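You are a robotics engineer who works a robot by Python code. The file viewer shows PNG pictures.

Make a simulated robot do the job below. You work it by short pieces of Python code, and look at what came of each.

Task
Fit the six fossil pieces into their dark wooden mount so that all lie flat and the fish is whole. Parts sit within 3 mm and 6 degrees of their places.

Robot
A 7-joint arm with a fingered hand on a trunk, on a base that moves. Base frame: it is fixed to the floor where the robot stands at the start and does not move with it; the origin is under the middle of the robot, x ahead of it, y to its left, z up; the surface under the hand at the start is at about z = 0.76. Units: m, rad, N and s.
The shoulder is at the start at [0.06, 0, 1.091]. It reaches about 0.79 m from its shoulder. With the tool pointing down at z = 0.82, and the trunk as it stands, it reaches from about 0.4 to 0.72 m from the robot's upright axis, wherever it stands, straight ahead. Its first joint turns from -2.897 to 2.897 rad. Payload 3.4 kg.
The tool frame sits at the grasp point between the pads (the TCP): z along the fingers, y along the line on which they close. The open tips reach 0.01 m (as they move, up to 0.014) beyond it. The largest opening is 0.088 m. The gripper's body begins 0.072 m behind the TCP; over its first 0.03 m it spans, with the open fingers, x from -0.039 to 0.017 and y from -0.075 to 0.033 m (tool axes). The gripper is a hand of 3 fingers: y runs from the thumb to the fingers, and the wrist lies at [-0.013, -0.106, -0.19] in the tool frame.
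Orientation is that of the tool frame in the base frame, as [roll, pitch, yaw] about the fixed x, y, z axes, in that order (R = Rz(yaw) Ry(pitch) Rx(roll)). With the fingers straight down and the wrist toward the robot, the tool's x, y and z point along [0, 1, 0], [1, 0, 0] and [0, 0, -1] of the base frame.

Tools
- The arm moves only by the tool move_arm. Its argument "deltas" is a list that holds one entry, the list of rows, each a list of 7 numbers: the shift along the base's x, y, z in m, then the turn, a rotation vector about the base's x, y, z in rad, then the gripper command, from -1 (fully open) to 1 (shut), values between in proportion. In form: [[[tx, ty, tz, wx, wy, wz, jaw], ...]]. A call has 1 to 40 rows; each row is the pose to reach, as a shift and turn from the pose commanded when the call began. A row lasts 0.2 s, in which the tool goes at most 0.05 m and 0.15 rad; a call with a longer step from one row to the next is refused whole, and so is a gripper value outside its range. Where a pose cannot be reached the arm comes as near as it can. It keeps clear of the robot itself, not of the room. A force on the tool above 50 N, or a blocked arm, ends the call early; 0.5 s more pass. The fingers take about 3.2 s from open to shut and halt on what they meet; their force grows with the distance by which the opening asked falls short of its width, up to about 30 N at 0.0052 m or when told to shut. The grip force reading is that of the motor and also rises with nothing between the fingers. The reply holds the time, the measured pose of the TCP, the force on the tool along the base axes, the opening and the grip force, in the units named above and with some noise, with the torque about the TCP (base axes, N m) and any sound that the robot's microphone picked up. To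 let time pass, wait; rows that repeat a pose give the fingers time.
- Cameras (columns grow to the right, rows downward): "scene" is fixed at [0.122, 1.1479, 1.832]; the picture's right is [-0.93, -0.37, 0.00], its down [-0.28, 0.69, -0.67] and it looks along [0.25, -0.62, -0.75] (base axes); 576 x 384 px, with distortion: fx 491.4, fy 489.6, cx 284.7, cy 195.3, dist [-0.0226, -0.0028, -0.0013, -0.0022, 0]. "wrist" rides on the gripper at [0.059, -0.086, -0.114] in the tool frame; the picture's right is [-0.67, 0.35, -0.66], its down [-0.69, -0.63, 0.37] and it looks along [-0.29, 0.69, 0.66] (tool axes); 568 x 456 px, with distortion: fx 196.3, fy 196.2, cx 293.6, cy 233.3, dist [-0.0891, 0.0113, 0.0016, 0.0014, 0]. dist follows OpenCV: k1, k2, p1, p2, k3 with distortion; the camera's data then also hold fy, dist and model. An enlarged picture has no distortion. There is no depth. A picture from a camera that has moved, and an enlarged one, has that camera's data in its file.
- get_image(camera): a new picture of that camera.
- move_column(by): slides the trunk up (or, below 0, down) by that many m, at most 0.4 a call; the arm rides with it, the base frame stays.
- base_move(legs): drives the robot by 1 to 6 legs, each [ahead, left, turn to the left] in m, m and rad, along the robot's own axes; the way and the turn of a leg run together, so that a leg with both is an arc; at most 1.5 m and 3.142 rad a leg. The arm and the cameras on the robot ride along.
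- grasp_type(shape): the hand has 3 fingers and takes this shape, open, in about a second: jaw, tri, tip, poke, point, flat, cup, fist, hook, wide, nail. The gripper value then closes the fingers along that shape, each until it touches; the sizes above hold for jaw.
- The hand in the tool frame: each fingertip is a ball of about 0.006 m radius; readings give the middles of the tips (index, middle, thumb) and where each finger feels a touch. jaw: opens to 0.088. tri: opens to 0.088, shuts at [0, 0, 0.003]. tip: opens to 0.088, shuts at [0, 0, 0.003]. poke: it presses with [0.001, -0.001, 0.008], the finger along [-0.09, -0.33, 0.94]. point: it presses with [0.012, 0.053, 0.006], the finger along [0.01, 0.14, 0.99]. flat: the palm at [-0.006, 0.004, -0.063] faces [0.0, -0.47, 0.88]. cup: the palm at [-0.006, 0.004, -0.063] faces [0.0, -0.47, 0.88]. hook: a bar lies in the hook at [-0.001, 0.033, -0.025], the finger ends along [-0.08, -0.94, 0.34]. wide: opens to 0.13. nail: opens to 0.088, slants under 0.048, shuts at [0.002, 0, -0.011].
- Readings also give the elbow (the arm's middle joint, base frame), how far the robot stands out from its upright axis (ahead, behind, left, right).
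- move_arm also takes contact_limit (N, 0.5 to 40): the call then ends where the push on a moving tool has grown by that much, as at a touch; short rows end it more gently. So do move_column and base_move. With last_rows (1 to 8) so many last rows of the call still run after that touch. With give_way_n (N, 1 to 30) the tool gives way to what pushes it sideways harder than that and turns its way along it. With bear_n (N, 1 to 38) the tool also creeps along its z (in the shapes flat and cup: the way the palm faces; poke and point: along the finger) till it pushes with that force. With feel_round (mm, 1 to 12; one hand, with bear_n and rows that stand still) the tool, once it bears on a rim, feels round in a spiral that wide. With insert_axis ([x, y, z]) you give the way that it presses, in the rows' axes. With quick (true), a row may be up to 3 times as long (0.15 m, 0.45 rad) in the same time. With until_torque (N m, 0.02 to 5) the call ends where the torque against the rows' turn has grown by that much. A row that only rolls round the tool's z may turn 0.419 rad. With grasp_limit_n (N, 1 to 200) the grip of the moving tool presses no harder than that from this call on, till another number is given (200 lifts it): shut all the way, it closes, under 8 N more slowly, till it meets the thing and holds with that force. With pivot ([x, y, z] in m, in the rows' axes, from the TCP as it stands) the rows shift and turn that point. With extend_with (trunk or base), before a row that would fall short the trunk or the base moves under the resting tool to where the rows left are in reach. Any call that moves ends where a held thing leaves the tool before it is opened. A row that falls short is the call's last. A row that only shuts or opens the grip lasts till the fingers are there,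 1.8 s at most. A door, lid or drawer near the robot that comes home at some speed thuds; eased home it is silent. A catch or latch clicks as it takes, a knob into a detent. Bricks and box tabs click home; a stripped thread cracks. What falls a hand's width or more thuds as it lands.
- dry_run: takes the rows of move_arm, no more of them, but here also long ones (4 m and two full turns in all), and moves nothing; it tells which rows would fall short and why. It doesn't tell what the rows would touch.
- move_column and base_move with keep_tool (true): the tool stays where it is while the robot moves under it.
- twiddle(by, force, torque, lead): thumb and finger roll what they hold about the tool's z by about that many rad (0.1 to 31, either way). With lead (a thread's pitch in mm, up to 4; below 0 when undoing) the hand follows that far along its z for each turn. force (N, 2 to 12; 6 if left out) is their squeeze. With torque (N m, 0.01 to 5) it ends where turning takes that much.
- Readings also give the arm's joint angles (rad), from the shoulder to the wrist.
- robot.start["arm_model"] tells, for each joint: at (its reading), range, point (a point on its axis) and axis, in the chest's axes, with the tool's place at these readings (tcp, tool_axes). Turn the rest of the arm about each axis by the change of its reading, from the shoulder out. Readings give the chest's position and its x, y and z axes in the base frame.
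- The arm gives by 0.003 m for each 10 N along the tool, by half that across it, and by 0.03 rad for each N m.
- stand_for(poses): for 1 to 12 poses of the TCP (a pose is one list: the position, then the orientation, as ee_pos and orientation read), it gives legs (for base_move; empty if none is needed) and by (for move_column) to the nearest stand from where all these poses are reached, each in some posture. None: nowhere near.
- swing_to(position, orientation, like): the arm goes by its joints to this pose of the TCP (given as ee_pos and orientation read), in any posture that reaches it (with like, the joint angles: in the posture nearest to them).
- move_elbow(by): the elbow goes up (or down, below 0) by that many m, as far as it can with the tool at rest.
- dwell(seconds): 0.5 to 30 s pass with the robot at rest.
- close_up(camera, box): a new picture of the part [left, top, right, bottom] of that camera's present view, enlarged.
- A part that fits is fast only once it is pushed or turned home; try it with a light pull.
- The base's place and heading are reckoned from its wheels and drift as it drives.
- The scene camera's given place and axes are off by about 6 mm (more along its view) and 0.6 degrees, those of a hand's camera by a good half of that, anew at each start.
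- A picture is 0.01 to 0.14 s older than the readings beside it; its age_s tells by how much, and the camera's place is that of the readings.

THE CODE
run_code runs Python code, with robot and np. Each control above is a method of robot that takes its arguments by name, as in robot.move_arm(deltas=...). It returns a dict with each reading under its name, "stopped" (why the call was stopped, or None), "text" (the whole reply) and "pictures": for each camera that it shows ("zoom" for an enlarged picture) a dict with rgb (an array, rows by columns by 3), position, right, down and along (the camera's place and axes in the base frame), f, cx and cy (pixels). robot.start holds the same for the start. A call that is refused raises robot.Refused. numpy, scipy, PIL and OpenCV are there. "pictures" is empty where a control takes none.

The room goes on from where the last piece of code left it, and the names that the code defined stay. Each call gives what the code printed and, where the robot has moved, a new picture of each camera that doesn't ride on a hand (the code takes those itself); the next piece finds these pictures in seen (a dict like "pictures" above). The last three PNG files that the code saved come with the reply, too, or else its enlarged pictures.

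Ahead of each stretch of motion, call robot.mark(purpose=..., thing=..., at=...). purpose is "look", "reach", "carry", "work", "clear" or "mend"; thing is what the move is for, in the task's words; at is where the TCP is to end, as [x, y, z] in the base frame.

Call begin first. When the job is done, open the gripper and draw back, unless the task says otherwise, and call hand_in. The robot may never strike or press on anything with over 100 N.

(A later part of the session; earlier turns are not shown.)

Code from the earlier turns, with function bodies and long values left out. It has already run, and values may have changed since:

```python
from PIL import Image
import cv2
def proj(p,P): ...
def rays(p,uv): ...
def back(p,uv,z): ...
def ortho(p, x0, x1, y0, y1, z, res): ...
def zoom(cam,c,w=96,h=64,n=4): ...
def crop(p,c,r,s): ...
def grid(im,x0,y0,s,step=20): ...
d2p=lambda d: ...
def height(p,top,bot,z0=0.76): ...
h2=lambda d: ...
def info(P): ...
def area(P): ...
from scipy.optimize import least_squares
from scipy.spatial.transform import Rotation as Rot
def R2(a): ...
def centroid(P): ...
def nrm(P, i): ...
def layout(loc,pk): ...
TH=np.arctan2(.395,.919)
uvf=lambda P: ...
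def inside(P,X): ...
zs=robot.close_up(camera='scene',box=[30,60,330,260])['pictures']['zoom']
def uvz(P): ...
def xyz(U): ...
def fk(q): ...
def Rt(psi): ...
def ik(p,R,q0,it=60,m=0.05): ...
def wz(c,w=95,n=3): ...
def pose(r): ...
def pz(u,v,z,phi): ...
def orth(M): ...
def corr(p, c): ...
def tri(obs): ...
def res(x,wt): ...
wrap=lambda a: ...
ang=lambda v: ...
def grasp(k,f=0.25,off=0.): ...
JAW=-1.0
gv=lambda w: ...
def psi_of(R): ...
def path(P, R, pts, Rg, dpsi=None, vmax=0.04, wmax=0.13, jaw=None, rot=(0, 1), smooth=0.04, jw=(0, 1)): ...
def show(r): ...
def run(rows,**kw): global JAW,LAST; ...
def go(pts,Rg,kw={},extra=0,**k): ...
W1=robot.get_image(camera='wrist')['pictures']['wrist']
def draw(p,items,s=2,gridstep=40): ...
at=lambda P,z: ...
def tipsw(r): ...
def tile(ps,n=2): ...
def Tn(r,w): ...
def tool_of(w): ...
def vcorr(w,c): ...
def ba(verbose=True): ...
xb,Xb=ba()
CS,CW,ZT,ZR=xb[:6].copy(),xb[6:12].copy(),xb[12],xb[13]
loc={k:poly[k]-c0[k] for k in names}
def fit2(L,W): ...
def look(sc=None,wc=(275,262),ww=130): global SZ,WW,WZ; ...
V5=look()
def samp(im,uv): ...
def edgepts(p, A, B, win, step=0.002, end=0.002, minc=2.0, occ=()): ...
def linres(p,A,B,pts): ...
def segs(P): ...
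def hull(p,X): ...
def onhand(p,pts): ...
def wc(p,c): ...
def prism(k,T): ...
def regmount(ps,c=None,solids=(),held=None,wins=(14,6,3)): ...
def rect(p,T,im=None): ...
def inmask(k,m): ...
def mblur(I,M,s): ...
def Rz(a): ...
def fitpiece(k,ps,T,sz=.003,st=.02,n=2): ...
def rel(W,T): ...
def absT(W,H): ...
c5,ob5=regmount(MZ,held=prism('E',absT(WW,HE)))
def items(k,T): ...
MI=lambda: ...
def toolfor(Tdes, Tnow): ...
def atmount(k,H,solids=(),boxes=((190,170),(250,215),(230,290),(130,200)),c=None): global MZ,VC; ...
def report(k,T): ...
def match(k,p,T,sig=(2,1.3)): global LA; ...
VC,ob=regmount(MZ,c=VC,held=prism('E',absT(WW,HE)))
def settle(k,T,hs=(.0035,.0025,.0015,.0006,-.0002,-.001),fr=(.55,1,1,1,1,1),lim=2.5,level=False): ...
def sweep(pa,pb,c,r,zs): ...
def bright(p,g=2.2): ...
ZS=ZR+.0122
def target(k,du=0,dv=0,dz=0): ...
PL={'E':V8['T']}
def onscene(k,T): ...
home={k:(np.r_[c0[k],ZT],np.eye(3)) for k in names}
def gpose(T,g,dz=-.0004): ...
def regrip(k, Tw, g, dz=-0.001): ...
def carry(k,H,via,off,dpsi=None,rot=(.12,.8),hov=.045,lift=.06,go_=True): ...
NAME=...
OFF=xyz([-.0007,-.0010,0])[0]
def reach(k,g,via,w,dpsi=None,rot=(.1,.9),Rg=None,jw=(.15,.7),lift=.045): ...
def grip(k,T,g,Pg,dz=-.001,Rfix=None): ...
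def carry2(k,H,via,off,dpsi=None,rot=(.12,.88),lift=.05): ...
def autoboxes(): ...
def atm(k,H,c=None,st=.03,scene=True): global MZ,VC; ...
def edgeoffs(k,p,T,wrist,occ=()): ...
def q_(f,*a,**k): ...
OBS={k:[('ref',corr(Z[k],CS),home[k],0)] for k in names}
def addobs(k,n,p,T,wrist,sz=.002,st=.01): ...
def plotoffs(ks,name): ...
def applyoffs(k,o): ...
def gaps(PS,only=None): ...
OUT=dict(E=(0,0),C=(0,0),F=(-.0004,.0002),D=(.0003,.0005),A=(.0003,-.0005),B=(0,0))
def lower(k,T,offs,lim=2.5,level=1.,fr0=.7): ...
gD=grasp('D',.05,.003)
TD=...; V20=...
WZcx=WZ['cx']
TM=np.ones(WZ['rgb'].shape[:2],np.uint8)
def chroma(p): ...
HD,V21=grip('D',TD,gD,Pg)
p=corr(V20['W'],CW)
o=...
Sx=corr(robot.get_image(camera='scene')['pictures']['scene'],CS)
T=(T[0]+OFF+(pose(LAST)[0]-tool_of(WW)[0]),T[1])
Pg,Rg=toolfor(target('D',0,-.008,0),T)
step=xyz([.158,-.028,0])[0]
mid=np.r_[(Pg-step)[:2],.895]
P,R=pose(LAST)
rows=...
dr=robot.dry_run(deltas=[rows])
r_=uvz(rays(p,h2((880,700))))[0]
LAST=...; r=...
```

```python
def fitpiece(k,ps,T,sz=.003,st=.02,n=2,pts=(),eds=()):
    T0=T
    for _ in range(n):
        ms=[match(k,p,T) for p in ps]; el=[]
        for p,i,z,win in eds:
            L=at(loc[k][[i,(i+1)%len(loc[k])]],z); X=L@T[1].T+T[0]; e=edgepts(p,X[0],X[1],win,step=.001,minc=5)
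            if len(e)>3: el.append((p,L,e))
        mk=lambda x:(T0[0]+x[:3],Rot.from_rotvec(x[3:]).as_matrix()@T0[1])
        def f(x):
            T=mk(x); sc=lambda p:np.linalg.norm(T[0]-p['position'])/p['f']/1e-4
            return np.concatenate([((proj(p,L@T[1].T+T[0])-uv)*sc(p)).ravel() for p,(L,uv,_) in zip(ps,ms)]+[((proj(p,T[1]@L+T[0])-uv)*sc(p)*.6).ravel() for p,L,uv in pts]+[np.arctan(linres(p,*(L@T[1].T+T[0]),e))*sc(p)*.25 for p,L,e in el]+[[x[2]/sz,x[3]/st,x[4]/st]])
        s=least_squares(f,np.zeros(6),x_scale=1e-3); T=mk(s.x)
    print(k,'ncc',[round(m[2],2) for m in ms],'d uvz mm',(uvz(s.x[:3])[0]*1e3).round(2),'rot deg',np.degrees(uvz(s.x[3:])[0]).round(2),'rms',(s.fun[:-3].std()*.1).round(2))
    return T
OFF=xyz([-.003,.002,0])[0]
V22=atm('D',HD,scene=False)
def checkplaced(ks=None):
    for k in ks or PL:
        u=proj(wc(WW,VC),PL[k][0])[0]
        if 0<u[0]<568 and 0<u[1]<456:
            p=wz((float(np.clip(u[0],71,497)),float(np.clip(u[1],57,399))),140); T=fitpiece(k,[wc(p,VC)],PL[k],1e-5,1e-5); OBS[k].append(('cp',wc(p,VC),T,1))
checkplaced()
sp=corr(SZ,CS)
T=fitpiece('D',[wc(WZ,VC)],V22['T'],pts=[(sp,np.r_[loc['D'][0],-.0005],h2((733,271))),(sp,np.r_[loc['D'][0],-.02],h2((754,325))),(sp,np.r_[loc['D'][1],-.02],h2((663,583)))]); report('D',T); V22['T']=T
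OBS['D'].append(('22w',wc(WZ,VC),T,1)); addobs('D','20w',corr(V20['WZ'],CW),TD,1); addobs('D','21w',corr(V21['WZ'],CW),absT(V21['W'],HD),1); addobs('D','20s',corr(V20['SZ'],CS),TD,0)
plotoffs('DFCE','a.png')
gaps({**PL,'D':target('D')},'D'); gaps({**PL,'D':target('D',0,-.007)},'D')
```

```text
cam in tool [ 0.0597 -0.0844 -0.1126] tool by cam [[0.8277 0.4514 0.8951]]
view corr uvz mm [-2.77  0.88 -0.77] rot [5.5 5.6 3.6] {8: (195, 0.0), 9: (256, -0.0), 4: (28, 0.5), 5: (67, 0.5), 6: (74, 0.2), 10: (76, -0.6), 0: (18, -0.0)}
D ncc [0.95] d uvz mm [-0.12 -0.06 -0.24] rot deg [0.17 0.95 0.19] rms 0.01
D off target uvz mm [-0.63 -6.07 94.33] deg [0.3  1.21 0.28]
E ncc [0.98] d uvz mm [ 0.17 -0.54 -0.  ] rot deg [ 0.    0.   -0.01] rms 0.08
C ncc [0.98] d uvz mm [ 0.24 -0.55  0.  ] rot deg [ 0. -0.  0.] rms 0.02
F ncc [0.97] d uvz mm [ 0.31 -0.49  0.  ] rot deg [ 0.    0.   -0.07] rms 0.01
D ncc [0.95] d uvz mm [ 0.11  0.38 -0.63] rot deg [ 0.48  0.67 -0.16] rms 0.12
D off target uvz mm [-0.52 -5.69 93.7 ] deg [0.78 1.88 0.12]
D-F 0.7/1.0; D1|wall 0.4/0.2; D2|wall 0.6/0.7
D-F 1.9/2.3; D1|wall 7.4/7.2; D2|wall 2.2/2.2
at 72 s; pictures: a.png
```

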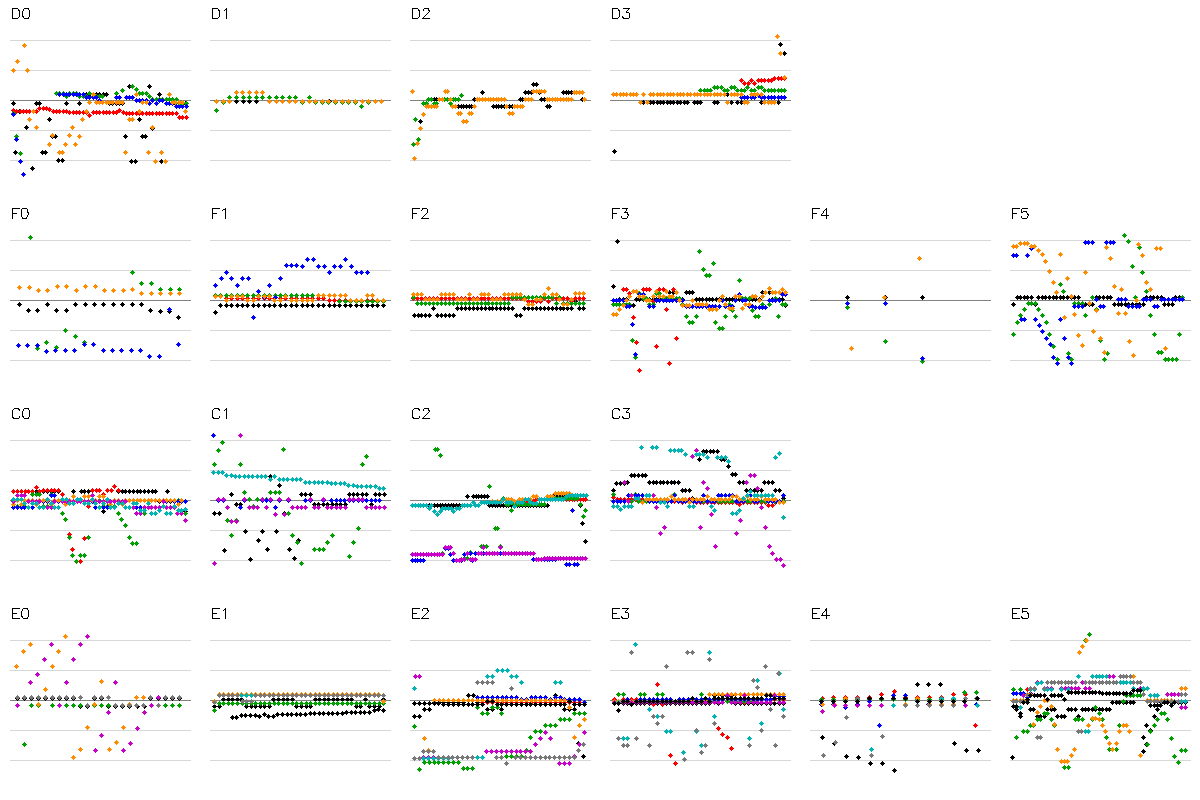

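```python
OUT['D']=(.0001,.0003)
def lower2(k,T,offs,level=1.,lim=None):
    P,R=pose(LAST); rows=[]
    D=Rot.from_matrix(target(k)[1]@T[1].T).as_rotvec(); D[:2]*=level
    for n,o in enumerate(offs):
        Pg,Rg=toolfor((target(k,*np.array(o)*1e-3)[0],Rot.from_rotvec(D).as_matrix()@T[1]),T); d=Pg-P; f=min(1,(n+1)/2)
        rows.append([float(d[0]*f),float(d[1]*f),float(d[2]),*map(float,D*f),JAW])
    return run(rows,**({} if lim is None else dict(contact_limit=lim)))
HD=rel(vcorr(WW,VC),V22['T']); OFF=VC[:3]*[1,1,0]
r=lower2('D',V22['T'],[(0,-7,h) for h in (87,75,60,46,35,27,20,14,9,5.5)],level=.8)
V23=atm('D',HD,c=VC,scene=False,st=.015); checkplaced('FC'); gaps({**PL,'D':V23['T']},'D')
it=MI()+items('D',V23['T'])
Image.fromarray(draw(wc(WW,VC),[])).save('a.png'); Image.fromarray(draw(corr(SZ,CS),it)).save('b.png'); Image.fromarray(draw(wc(WZ,VC),it+items('F',PL['F']))).save('c.png')
```

```text
t 74.5 uvz [0.8272 0.451  0.8071] phi 87.3 zax [ 0.031 -0.002 -1.   ] F [0.7, 1.0, -0.4] M [0.02, -0.02, -0.01] w 0.0527 gf 14.1 stop None
  tips [[0.0053, 0.032, 0.0026], [-0.0091, 0.0317, 0.0031], [0.0003, -0.0336, 0.0026]] q [-0.185, 1.127, 0.141, 1.152, -2.44, -0.778, 1.356] elb [0.586 0.261 1.172] chest [0.1739, 0.3036, 1.0898] {'touch': [[0.0049, 0.0279, 0.0031], [-0.0097, 0.0277, 0.0028], [0.0, -0.0304, 0.003]], "joints allow a turn about the tool's z of": [2.793, -0.524]}
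cam in tool [ 0.0591 -0.0859 -0.1115] tool by cam [[0.8272 0.4503 0.8069]]
view corr uvz mm [-3.17  2.01 -0.88] rot [-2.2  3.3  6.7] {8: (124, 0.0), 9: (130, 0.0), 6: (24, 0.4), 10: (30, -0.6)}
D ncc [0.95] d uvz mm [-0.08 -0.36  0.61] rot deg [-0.4  -0.37  0.17] rms 0.01
D off target uvz mm [-1.37 -5.78  6.16] deg [-0.65  0.27  0.36]
F ncc [0.96] d uvz mm [ 0.2   0.05 -0.  ] rot deg [-0.   0.   0.1] rms 0.04
C ncc [0.98] d uvz mm [ 0.3  0.1 -0. ] rot deg [-0.   -0.    0.13] rms 0.03
D-F -0.1/0.6; D1|wall 6.6/6.3; D2|wall 3.7/3.4
at 74 s; pictures: scene, a.png, b.png, c.png
```

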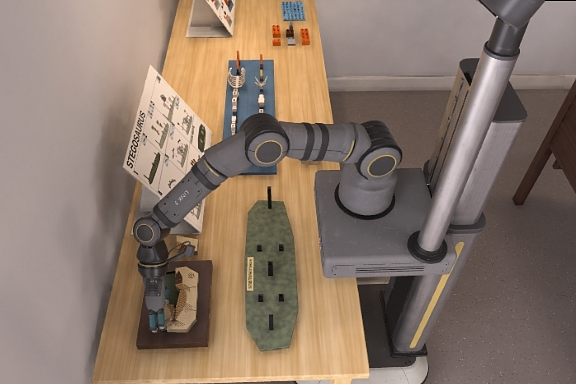

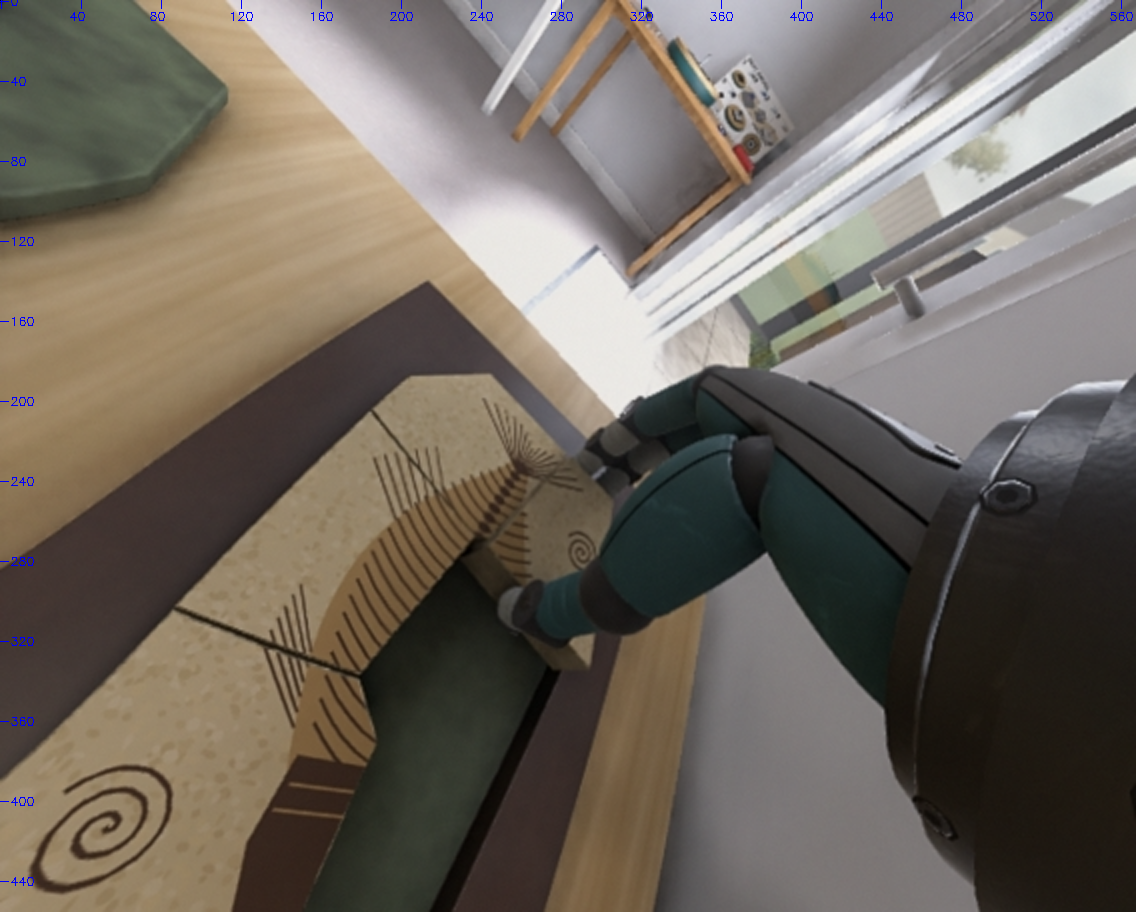

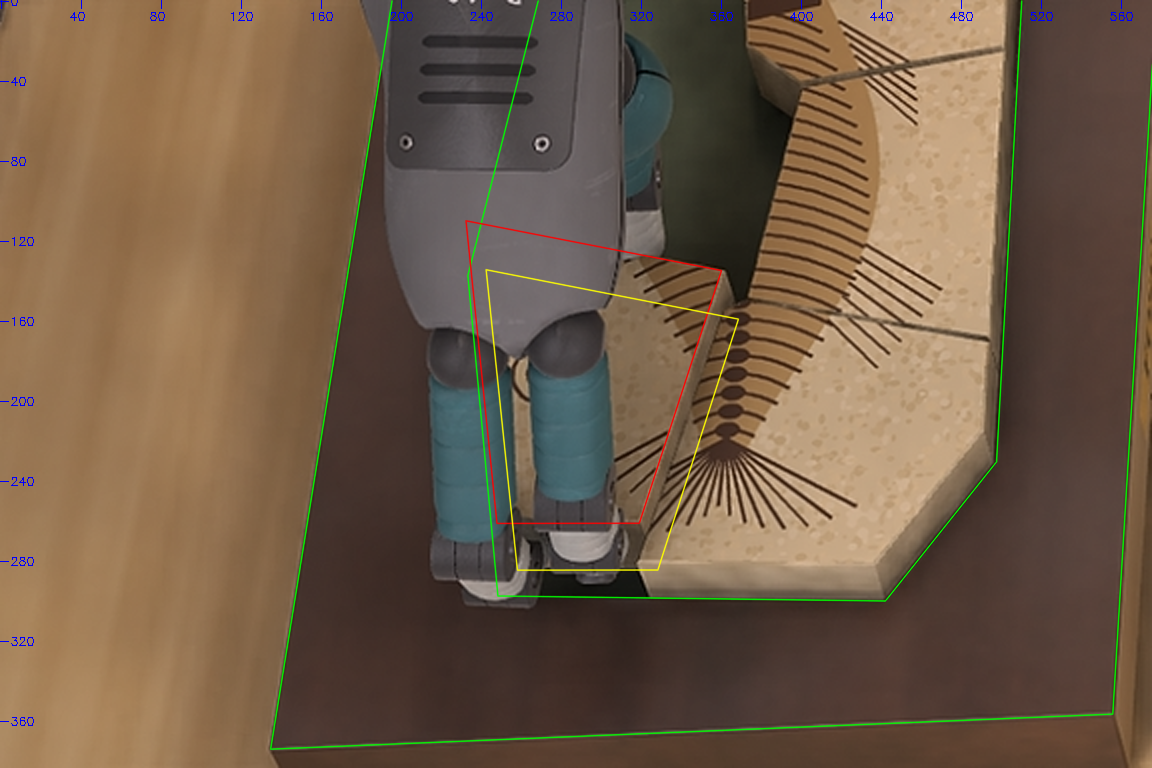

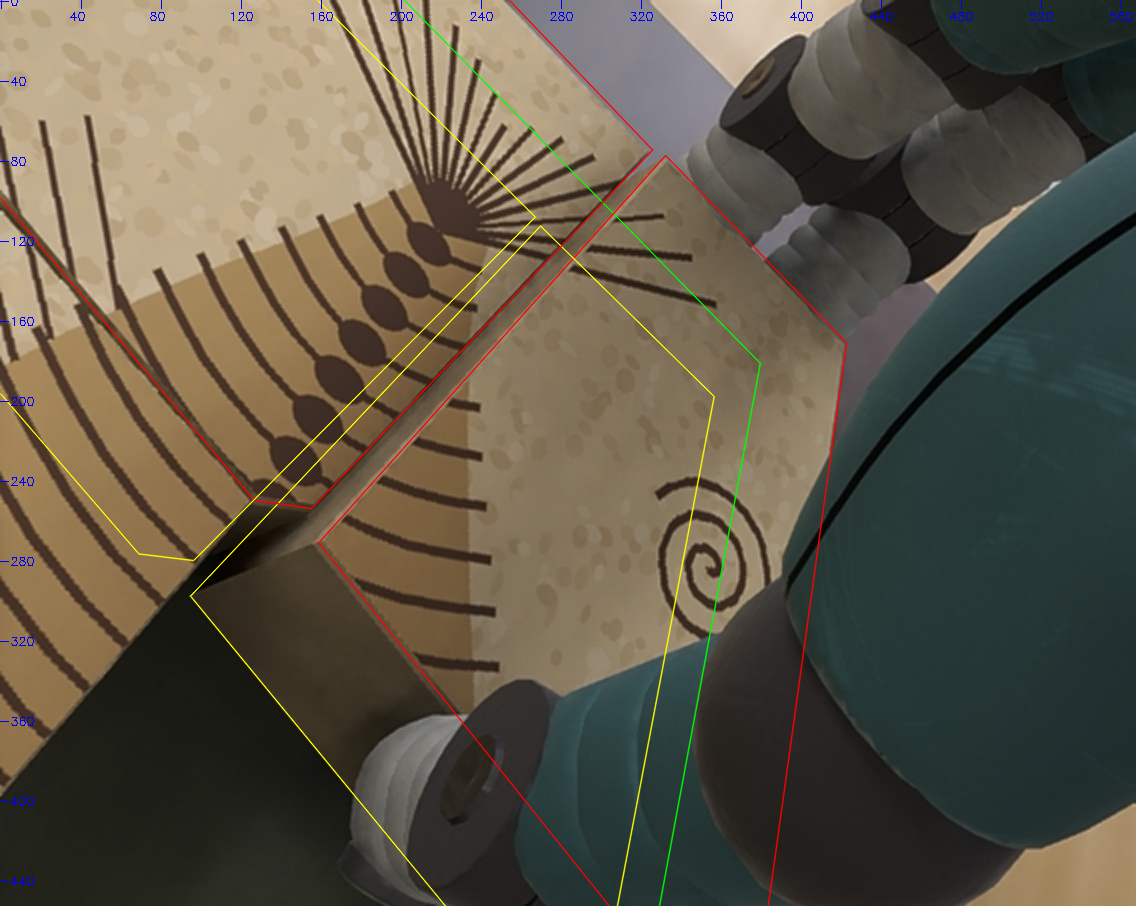

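```python
HD=rel(vcorr(WW,VC),V23['T'])
r=settle('D',V23['T'],hs=(.005,.0035,.002,.001,.0001,-.0007),fr=(.5,.9,1,1,1,1),lim=3)
V24=atm('D',HD,c=VC,scene=False,st=.015); checkplaced('F'); gaps({**PL,'D':V24['T']},'D')
it=MI()+items('D',V24['T'])
Image.fromarray(draw(corr(SZ,CS),it)).save('b.png'); Image.fromarray(draw(wc(WZ,VC),[])).save('c.png')
```

```text
t 76.0 uvz [0.8297 0.4559 0.7999] phi 86.7 zax [ 0.028 -0.003 -1.   ] F [0.2, 0.3, -0.9] M [0.04, 0.02, 0.01] w 0.0528 gf 14.3 stop None
  tips [[0.0053, 0.032, 0.0026], [-0.0102, 0.0317, 0.0029], [0.0012, -0.0343, 0.0034]] q [-0.201, 1.154, 0.136, 1.121, -2.436, -0.773, 1.37] elb [0.583 0.264 1.166] chest [0.1739, 0.3037, 1.0898] {'touch': [[0.0052, 0.0288, 0.003], [-0.0109, 0.0275, 0.0035], [-0.0001, -0.0302, 0.0031]], "joints allow a turn about the tool's z of": [2.793, -0.524]}
cam in tool [ 0.0595 -0.0861 -0.1129] tool by cam [[0.8293 0.455  0.8012]]
view corr uvz mm [-3.42  2.88 -1.34] rot [-2.   3.7  6.7] {8: (114, 0.0), 9: (120, -0.0), 6: (24, 0.4), 10: (31, -0.6)}
D ncc [0.95] d uvz mm [-0.3  -0.22  0.02] rot deg [-0.01 -0.08 -1.4 ] rms 0.0
D off target uvz mm [ 0.16 -0.43 -0.06] deg [-0.75  0.25 -1.47]
F ncc [0.97] d uvz mm [ 0.21  0.06 -0.  ] rot deg [-0.    0.    0.12] rms 0.04
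D-F 1.5/0.4; D1|wall 0.7/1.2; D2|wall 0.1/1.9
at 76 s; pictures: scene, b.png, c.png
```

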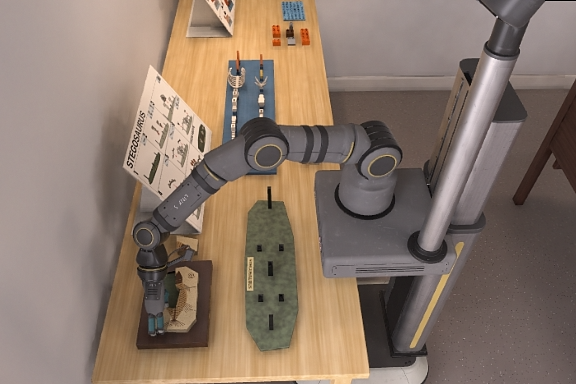

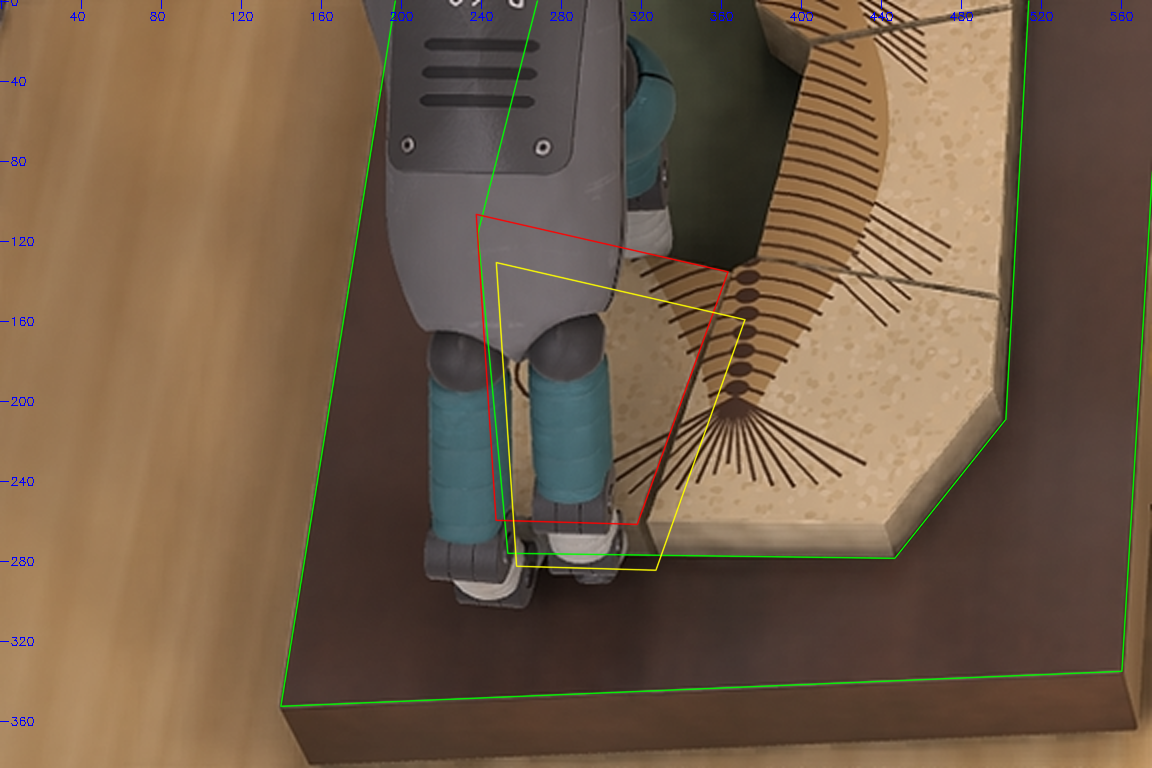

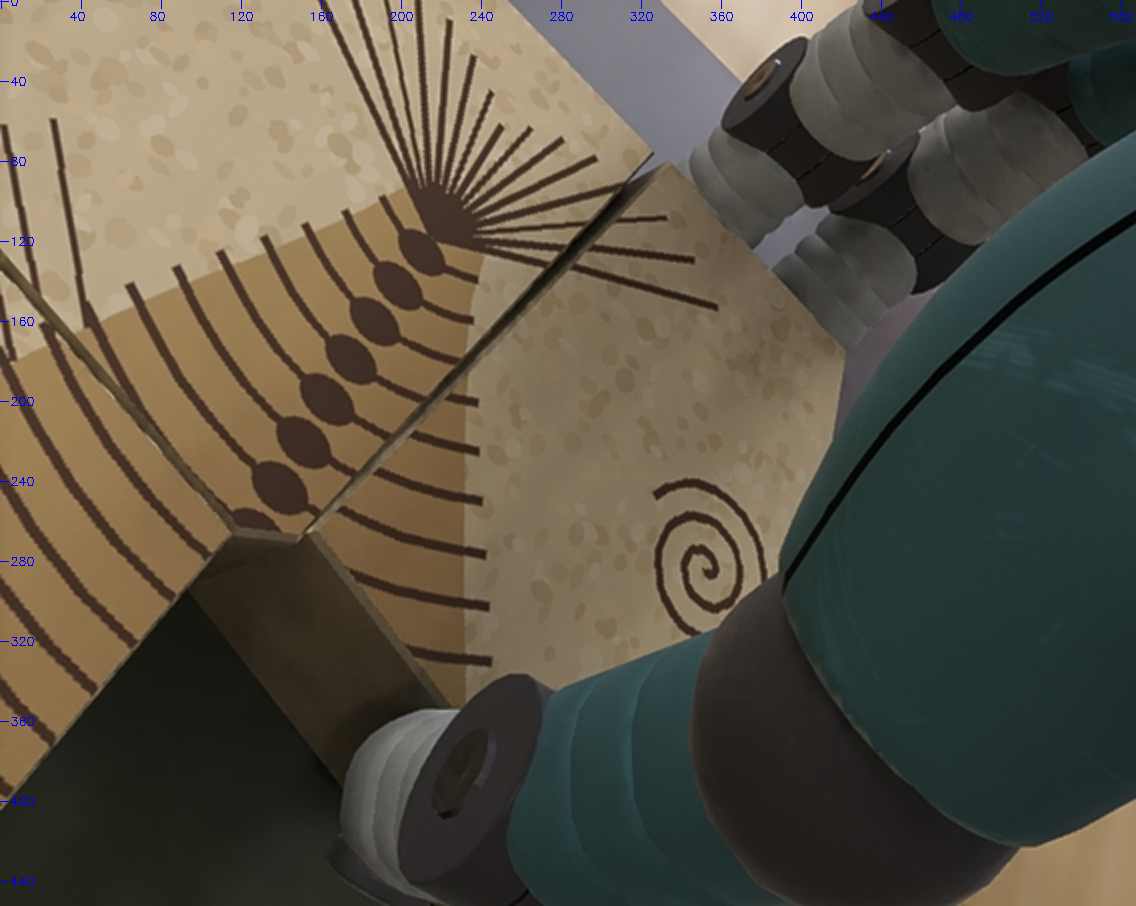

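```python
HD=rel(vcorr(WW,VC),V24['T'])
r=settle('D',V24['T'],hs=(0,-.0001,-.0005,-.0009),fr=(.6,1,1,1),lim=3)
V25=atm('D',HD,c=VC,scene=False,st=.015); gaps({**PL,'D':V25['T']},'D')
d=V25['T'][0]-target('D')[0]; da=wrap(ang(V25['T'][1][:,0])-ang(target('D')[1][:,0]))
if np.abs(d).max()<.001 and abs(da)<.012:
    P,R=pose(LAST); robot.mark(purpose='clear',thing=NAME['D'],at=(P+[0,0,.04]).round(4).tolist())
    r=run([[0,0,0,0,0,0,gv(.070)]])
    V26=atm('D',HD,c=VC,scene=False,st=.015); PL['D']=V26['T']; gaps(PL,'D')
Image.fromarray(draw(corr(SZ,CS),[])).save('b.png'); Image.fromarray(draw(wc(WZ,VC),[])).save('c.png')
```

```text
t 77.0 uvz [0.8298 0.456  0.7995] phi 88.2 zax [ 0.029 -0.001 -1.   ] F [-1.1, 1.1, 0.9] M [0.06, 0.02, -0.05] w 0.051 gf 13.8 stop None
  tips [[0.0065, 0.0315, 0.0031], [-0.0102, 0.0317, 0.0029], [0.0002, -0.0343, 0.0022]] q [-0.202, 1.166, 0.134, 1.098, -2.443, -0.796, 1.361] elb [0.586 0.267 1.16 ] chest [0.1737, 0.3036, 1.0898] {'touch': [[0.007, 0.0281, 0.0036], [-0.0099, 0.0279, 0.0024], [0.0, -0.0298, 0.0024]], "joints allow a turn about the tool's z of": [2.793, -0.349]}
cam in tool [ 0.0596 -0.0858 -0.1129] tool by cam [[0.8293 0.4554 0.8007]]
view corr uvz mm [-3.36  2.5  -1.25] rot [-3.6  3.5  6.9] {8: (114, 0.0), 9: (120, 0.0), 6: (24, 0.4), 10: (32, -0.6)}
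D ncc [0.94] d uvz mm [0.23 0.03 0.33] rot deg [-0.01  0.08  0.88] rms 0.0
D off target uvz mm [ 0.61 -0.26 -0.13] deg [-0.7   0.33  0.76]
D-F 0.7/1.8; D1|wall 1.2/0.6; D2|wall 0.8/-0.1
at 77 s; pictures: scene, b.png, c.png
```

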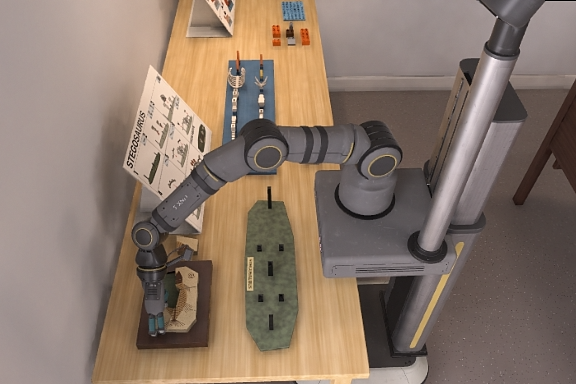

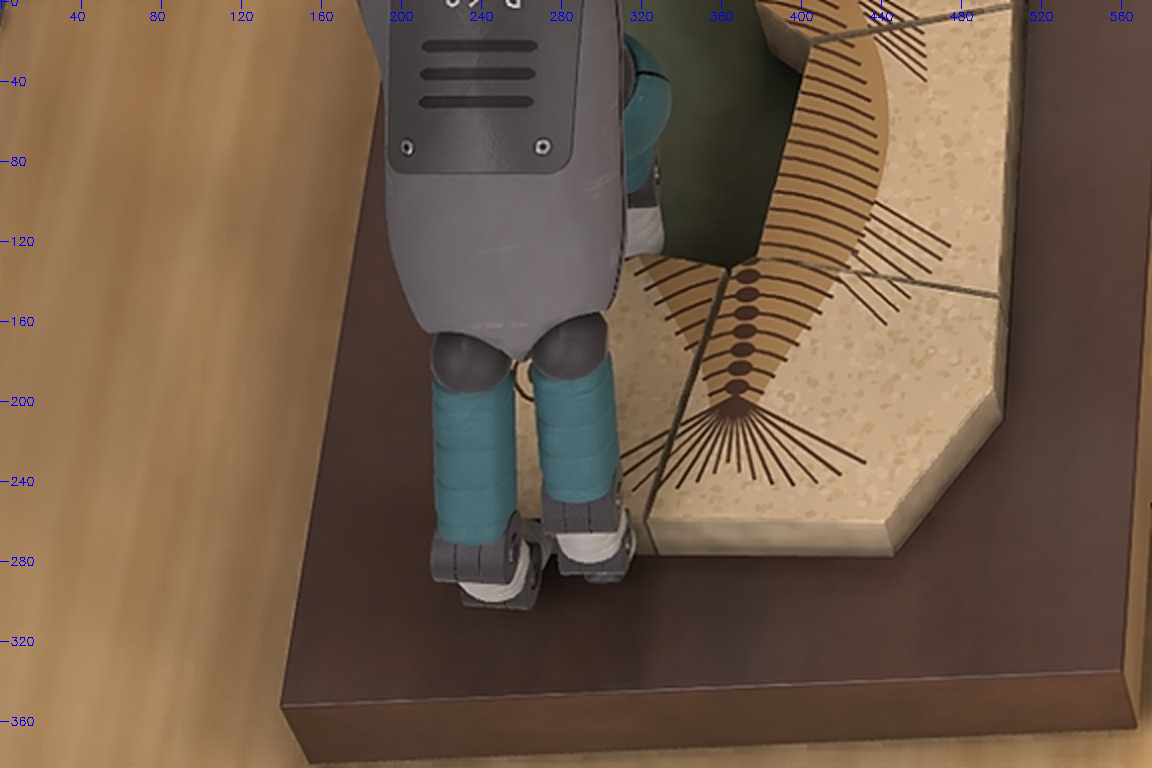

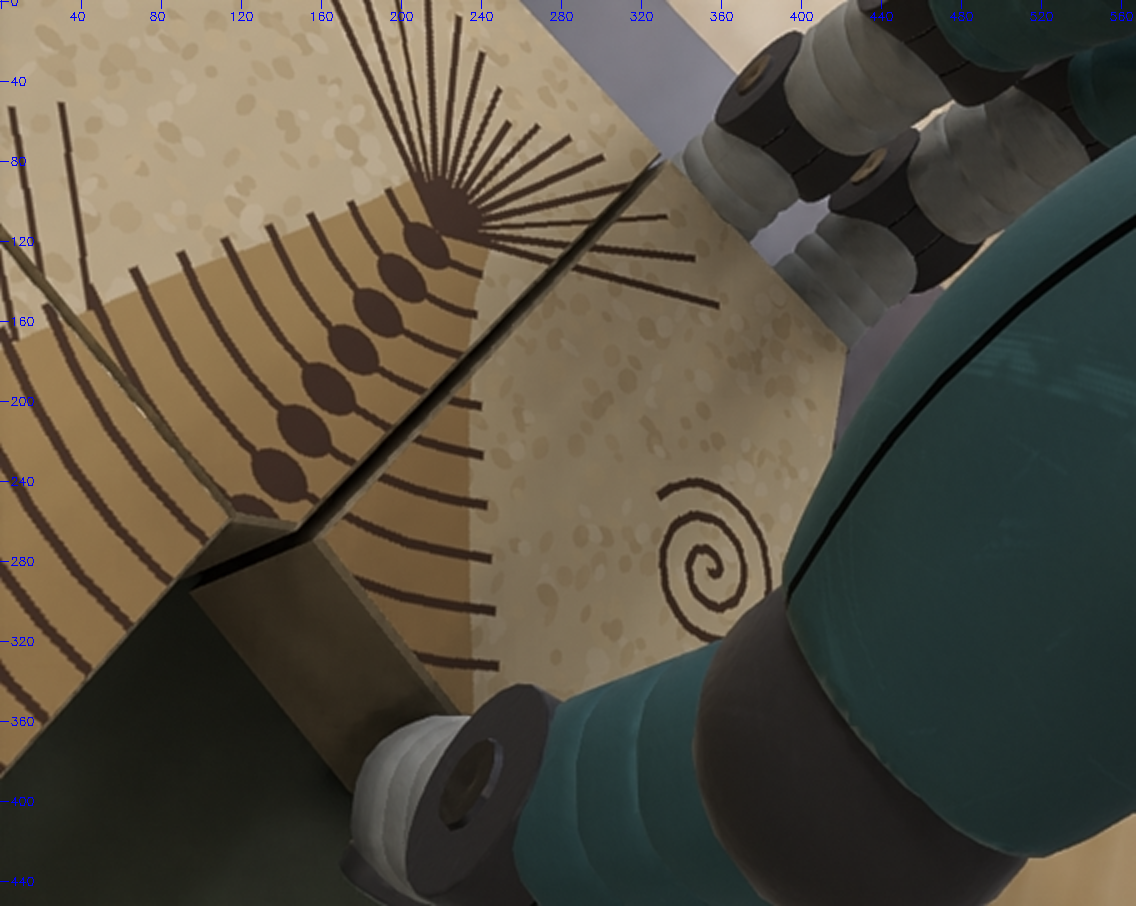

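```python
P,R=pose(LAST); robot.mark(purpose='clear',thing=NAME['D'],at=(P+[0,0,.04]).round(4).tolist())
r=run([[0,0,0,0,0,0,gv(.070)]])
V26=atm('D',HD,c=VC,scene=False,st=.015); PL['D']=V26['T']; gaps(PL,'D')
OFF=xyz([-.0033,.0023,0])[0]
sgT=tri([(corr(zs,CS),(180,207)),(wc(V5['W'],c5),h2((897,283)))]); sgB=tri([(corr(zs,CS),(330,331)),(wc(W1,xb[20:26]),h2((540,205)))]); print(uvz(sgT),uvz(sgB))
ev=xyz([0,-1,0])[0]; eu=(sgT-sgB); Ls=np.linalg.norm(eu); eu/=Ls
def dsign(X):
    d=X-sgB; return np.linalg.norm(d-np.clip(d@eu,0,Ls)*eu-np.clip(d@ev,0,.42)*ev)
Cp=np.array(LAST['chest position']); Cr=np.array(LAST['chest axes']).T
gA=grasp('A',.35,.0015); print(gA)
for tilt in (0,6,9):
    RX=Rot.from_rotvec([0,-np.radians(tilt),0]).as_matrix()
    for nm,T in (('pick',home['A']),('place',target('A')),('hover',target('A',0,.006,.06))):
        Pg,Rg=gpose(T,gA); Rg=Rg@RX; Wc=Pg+Rg@[-.013,-.106,-.19]; Fl=Wc+Rg@np.array([0,.6,.8])*.09; Cm=Pg+Rg@[.064,-.098,-.126]
        q,e=ik(Cr.T@(Pg-OFF-Cp),Cr.T@Rg,np.array(LAST['joint angles'])); ps=fk(q)[2]@Cr.T+Cp
        print(tilt,nm,'wrist',uvz(Wc)[0].round(3),'d',round(dsign(Wc),3),'flange',round(dsign(Fl),3),'cam',round(dsign(Cm),3),'knuckle',round(dsign(Pg+Rg@[-.024,.03,-.07]),3),'joint',round(dsign(Pg+Rg@[-.018,.052,-.035]),3),'forearm',round(min(dsign(ps[3]+t*(ps[5]-ps[3])) for t in np.linspace(0,.9,10)),3),q.round(2),round(e,4))
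Image.fromarray(draw(zoom('scene',(165,235),150,100),[])).save('a.png')
```

```text
t 78.2 uvz [0.8289 0.456  0.7989] phi 88.2 zax [ 0.029 -0.001 -1.   ] F [0.3, -1.1, -0.3] M [0.01, 0.02, 0.0] w 0.0712 gf 0.1 stop None
  tips [[0.0066, 0.0406, 0.0033], [-0.0092, 0.043, 0.0027], [0.0, -0.042, 0.0029]] q [-0.204, 1.169, 0.133, 1.096, -2.443, -0.796, 1.361] elb [0.586 0.267 1.16 ] chest [0.1738, 0.3035, 1.0898] {'mean force': [-0.13, 0.24, 1.02], 'touch': [None, [-0.0051, 0.0443, 0.0095], None], "joints allow a turn about the tool's z of": [2.793, -0.349]}
cam in tool [ 0.0591 -0.085  -0.1134] tool by cam [[0.8288 0.4561 0.8004]]
view corr uvz mm [-2.73  2.09 -1.7 ] rot [-2.1  3.3  6.1] {8: (113, 0.0), 9: (118, 0.0), 6: (24, 0.4), 10: (32, -0.6)}
D ncc [0.96] d uvz mm [ 0.08 -0.75  1.01] rot deg [0.28 0.03 0.84] rms 0.01
D off target uvz mm [ 0.58 -0.77 -0.19] deg [-0.44  0.28  0.76]
D-F 0.8/1.8; D1|wall 1.6/1.1; D2|wall 0.9/0.1
[[0.91218782 0.18575033 1.02544427]] [[0.76123077 0.18621218 0.76546   ]]
(array([-0.00208963,  0.00057209]), np.float64(0.49751421052825534), np.float64(0.05511603041130772), array([17.8, 33.7, 13. , 24.8]), np.float64(-8.0))
0 pick wrist [0.689 0.212 0.973] d 0.169 flange 0.09 cam 0.169 knuckle 0.03 joint 0.059 forearm 0.189 [ 0.83  1.14  0.9   1.99 -2.32  0.56  1.6 ] 0.0
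0 place wrist [0.869 0.252 0.991] d 0.069 flange 0.118 cam 0.076 knuckle 0.201 joint 0.221 forearm 0.078 [-0.02  1.26  0.11  0.91 -2.57 -1.18  1.09] 0.0
0 hover wrist [0.869 0.258 1.051] d 0.088 flange 0.127 cam 0.103 knuckle 0.207 joint 0.226 forearm 0.103 [-0.03  1.11  0.11  0.99 -2.57 -1.23  1.15] 0.0
6 pick wrist [0.687 0.232 0.974] d 0.175 flange 0.096 cam 0.175 knuckle 0.036 joint 0.061 forearm 0.192 [ 0.72  1.07  0.84  1.99 -2.32  0.63  1.66] 0.0001
6 place wrist [0.85  0.247 0.992] d 0.071 flange 0.115 cam 0.079 knuckle 0.199 joint 0.22 forearm 0.085 [ 0.02  1.17  0.15  1.1  -2.54 -1.03  0.96] 0.0
6 hover wrist [0.85  0.253 1.052] d 0.095 flange 0.127 cam 0.107 knuckle 0.205 joint 0.225 forearm 0.113 [ 0.01  1.02  0.15  1.16 -2.54 -1.09  1.03] 0.0
9 pick wrist [0.686 0.242 0.973] d 0.178 flange 0.099 cam 0.178 knuckle 0.04 joint 0.062 forearm 0.194 [ 0.66  1.05  0.8   1.99 -2.31  0.67  1.68] 0.0001
9 place wrist [0.84  0.244 0.991] d 0.074 flange 0.114 cam 0.08 knuckle 0.197 joint 0.219 forearm 0.09 [ 0.05  1.13  0.18  1.17 -2.52 -0.96  0.89] 0.0
9 hover wrist [0.84  0.25  1.051] d 0.099 flange 0.127 cam 0.109 knuckle 0.205 joint 0.225 forearm 0.118 [ 0.03  0.98  0.17  1.23 -2.52 -1.02  0.97] 0.0
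at 78 s; pictures: scene, a.png
```

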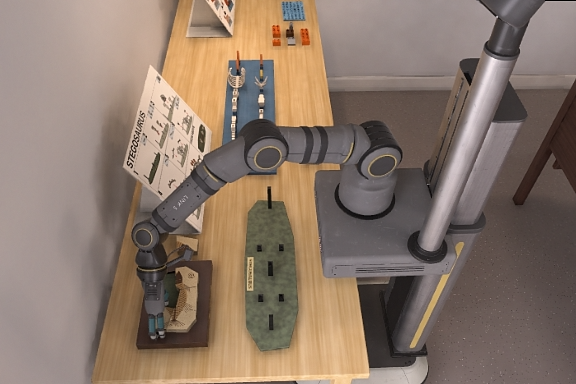

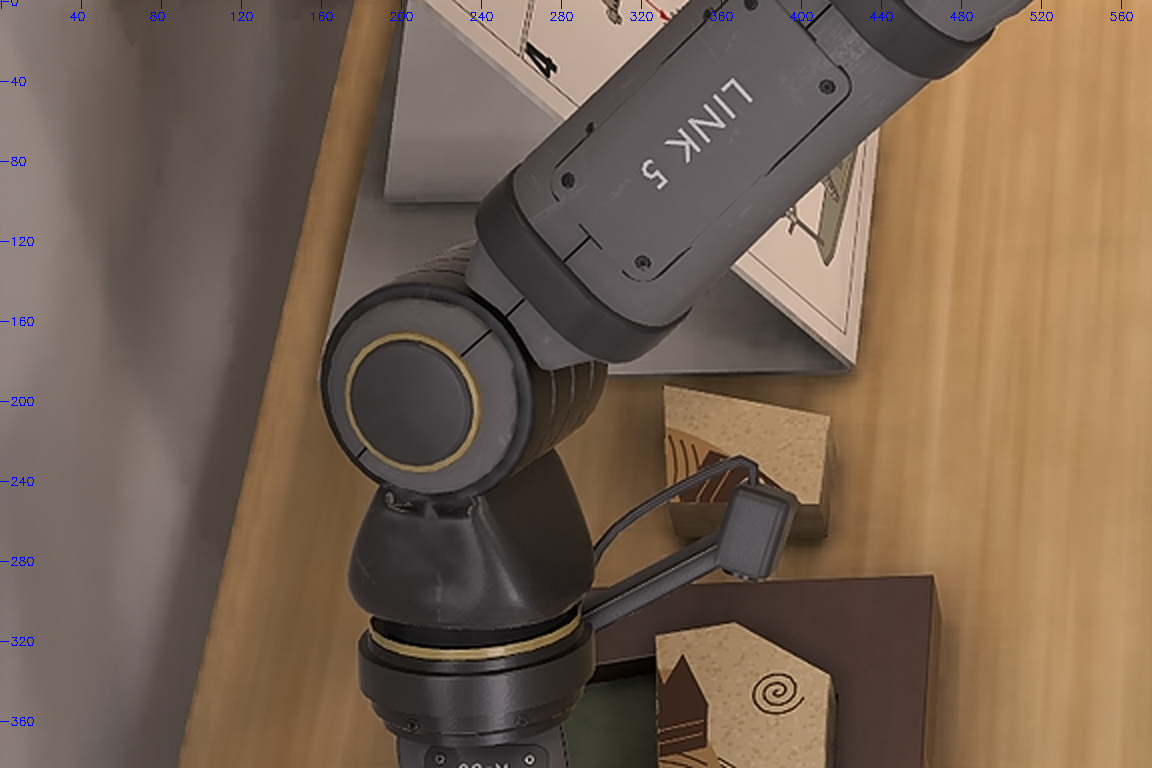

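```python
RX=Rot.from_rotvec([0,-np.radians(8),0]).as_matrix()@Rot.from_rotvec([np.radians(2),0,0]).as_matrix()
BOX=np.array([(x_,y_,z_) for x_ in (-.039,.017) for y_ in np.linspace(-.075,.033,10) for z_ in (-.102,-.072)])
def clear_(rows):
    P,R=pose(LAST); out=[]
    for w in rows:
        Pg=P+OFF+w[:3]; Rg=Rot.from_rotvec(w[3:6]).as_matrix()@R; Wc=Pg+Rg@[-.013,-.106,-.19]
        out.append([dsign(Wc)-.052,min(dsign(Wc+Rg@np.array([0,.6,.8])*t) for t in (.04,.07,.1))-.04,dsign(Pg+Rg@[.064,-.098,-.126])-.035,min(dsign(Pg+Rg@b) for b in BOX),dsign(Pg+Rg@[-.025,.055,-.04])-.012,dsign(Pg)-.045])
    out=np.array(out); print('clearance wrist,flange,cam,body,finger,piece',out.min(0).round(3),out.argmin(0)); return out.min()
Pg,Rg=gpose(home['A'],gA,-.0015); Pg=Pg-OFF; Rg=Rg@RX; P,R=pose(LAST)
rows=path(P,R,[P+[0,0,.05],Pg+xyz([0,.03,.07])[0],Pg+xyz([0,.002,.028])[0]],Rg,vmax=.035,rot=(.12,.85),smooth=.03,jaw=gv(.072),jw=(.2,.6))
dr=robot.dry_run(deltas=[rows+[[*(Pg-P),*rows[-1][3:]]]]); print(len(rows),dr['text'])
m=clear_(rows)
if m>.012 and 'every row' in dr['text']:
    robot.mark(purpose='reach',thing=NAME['A'],at=Pg.round(4).tolist())
    run(rows); V27=look(); it=items('A',home['A'])+[(tipsw(LAST)+OFF,(0,0,255),0)]
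    Image.fromarray(draw(wc(WW,np.r_[OFF,0,0,0]),[(np.array([sgB,sgT]),(255,0,0),0)])).save('a.png');Image.fromarray(draw(corr(SZ,CS),it)).save('b.png'); Image.fromarray(draw(wc(WZ,np.r_[OFF,0,0,0]),it)).save('c.png')
```

```text
16 every row is in reach
fingertips at the last pose, as now bent (base frame): [[0.673, 0.552, 0.776], [0.682, 0.54, 0.778], [0.603, 0.508, 0.78]]
clearance wrist,flange,cam,body,finger,piece [0.125 0.06  0.152 0.025 0.038 0.006] [ 3 15 15 15 15 15]
at 78 s; pictures: scene
```

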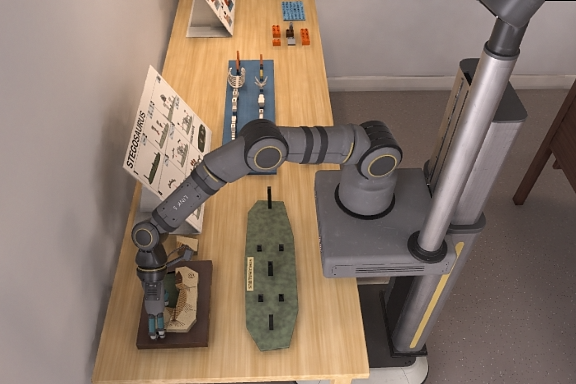

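```python
robot.mark(purpose='reach',thing=NAME['A'],at=Pg.round(4).tolist())
run(rows); V27=look(); it=items('A',home['A'])+[(tipsw(LAST)+OFF,(0,0,255),0)]
Image.fromarray(draw(wc(WW,np.r_[OFF,0,0,0]),[(np.array([sgB]),(255,0,0),0)])).save('a.png');Image.fromarray(draw(corr(SZ,CS),it)).save('b.png'); Image.fromarray(draw(wc(WZ,np.r_[OFF,0,0,0]),it)).save('c.png')
for k in 'ECFD':
    T,p=q_(onscene,k,(np.r_[PL[k][0][:2],ZS],Rz(ang(PL[k][1][:,0])))); report(k,T); PL[k]=T; OBS[k].append(('p4',p,T,0))
gaps(PL)
```

```text
t 82.0 uvz [0.7948 0.2336 0.8085] phi 5.0 zax [ 0.038 -0.137 -0.99 ] F [0.8, -0.2, 0.4] M [0.01, 0.01, 0.01] w 0.0716 gf 0.1 stop None
  tips [[0.0047, 0.0411, 0.0033], [-0.0087, 0.0423, 0.003], [0.0, -0.0431, 0.0032]] q [0.328, 0.759, 0.445, 2.0, -2.183, 0.375, 1.883] elb [0.535 0.158 1.257] chest [0.1742, 0.3036, 1.09] {"joints allow a turn about the tool's z of": [2.793, -2.793]}
cam in tool [ 0.06   -0.0845 -0.1138] tool by cam [[0.7954 0.2349 0.8104]]
E off target uvz mm [ 0.52 -0.09 -0.  ] deg [0.   0.   0.08]
C off target uvz mm [ 0.09  0.22 -0.  ] deg [0.   0.   0.33]
F off target uvz mm [ 0.34 -0.62 -0.  ] deg [ 0.   -0.   -0.13]
D off target uvz mm [ 0.31 -0.86 -0.  ] deg [ 0.   -0.    0.62]
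C-E 0.8/1.2; C-F -0.1/0.4; D-F 0.7/1.6; E0|wall 0.8/0.8; E1|wall 1.2/0.8; E2|wall 1.3/1.4; C2|wall 1.1/1.0; F0|wall 1.1/1.1; F1|wall 1.3/1.3; F2|wall 1.5/1.4; D1|wall 1.6/1.1; D2|wall 1.1/0.4
at 82 s; pictures: scene, a.png, b.png, c.png
```

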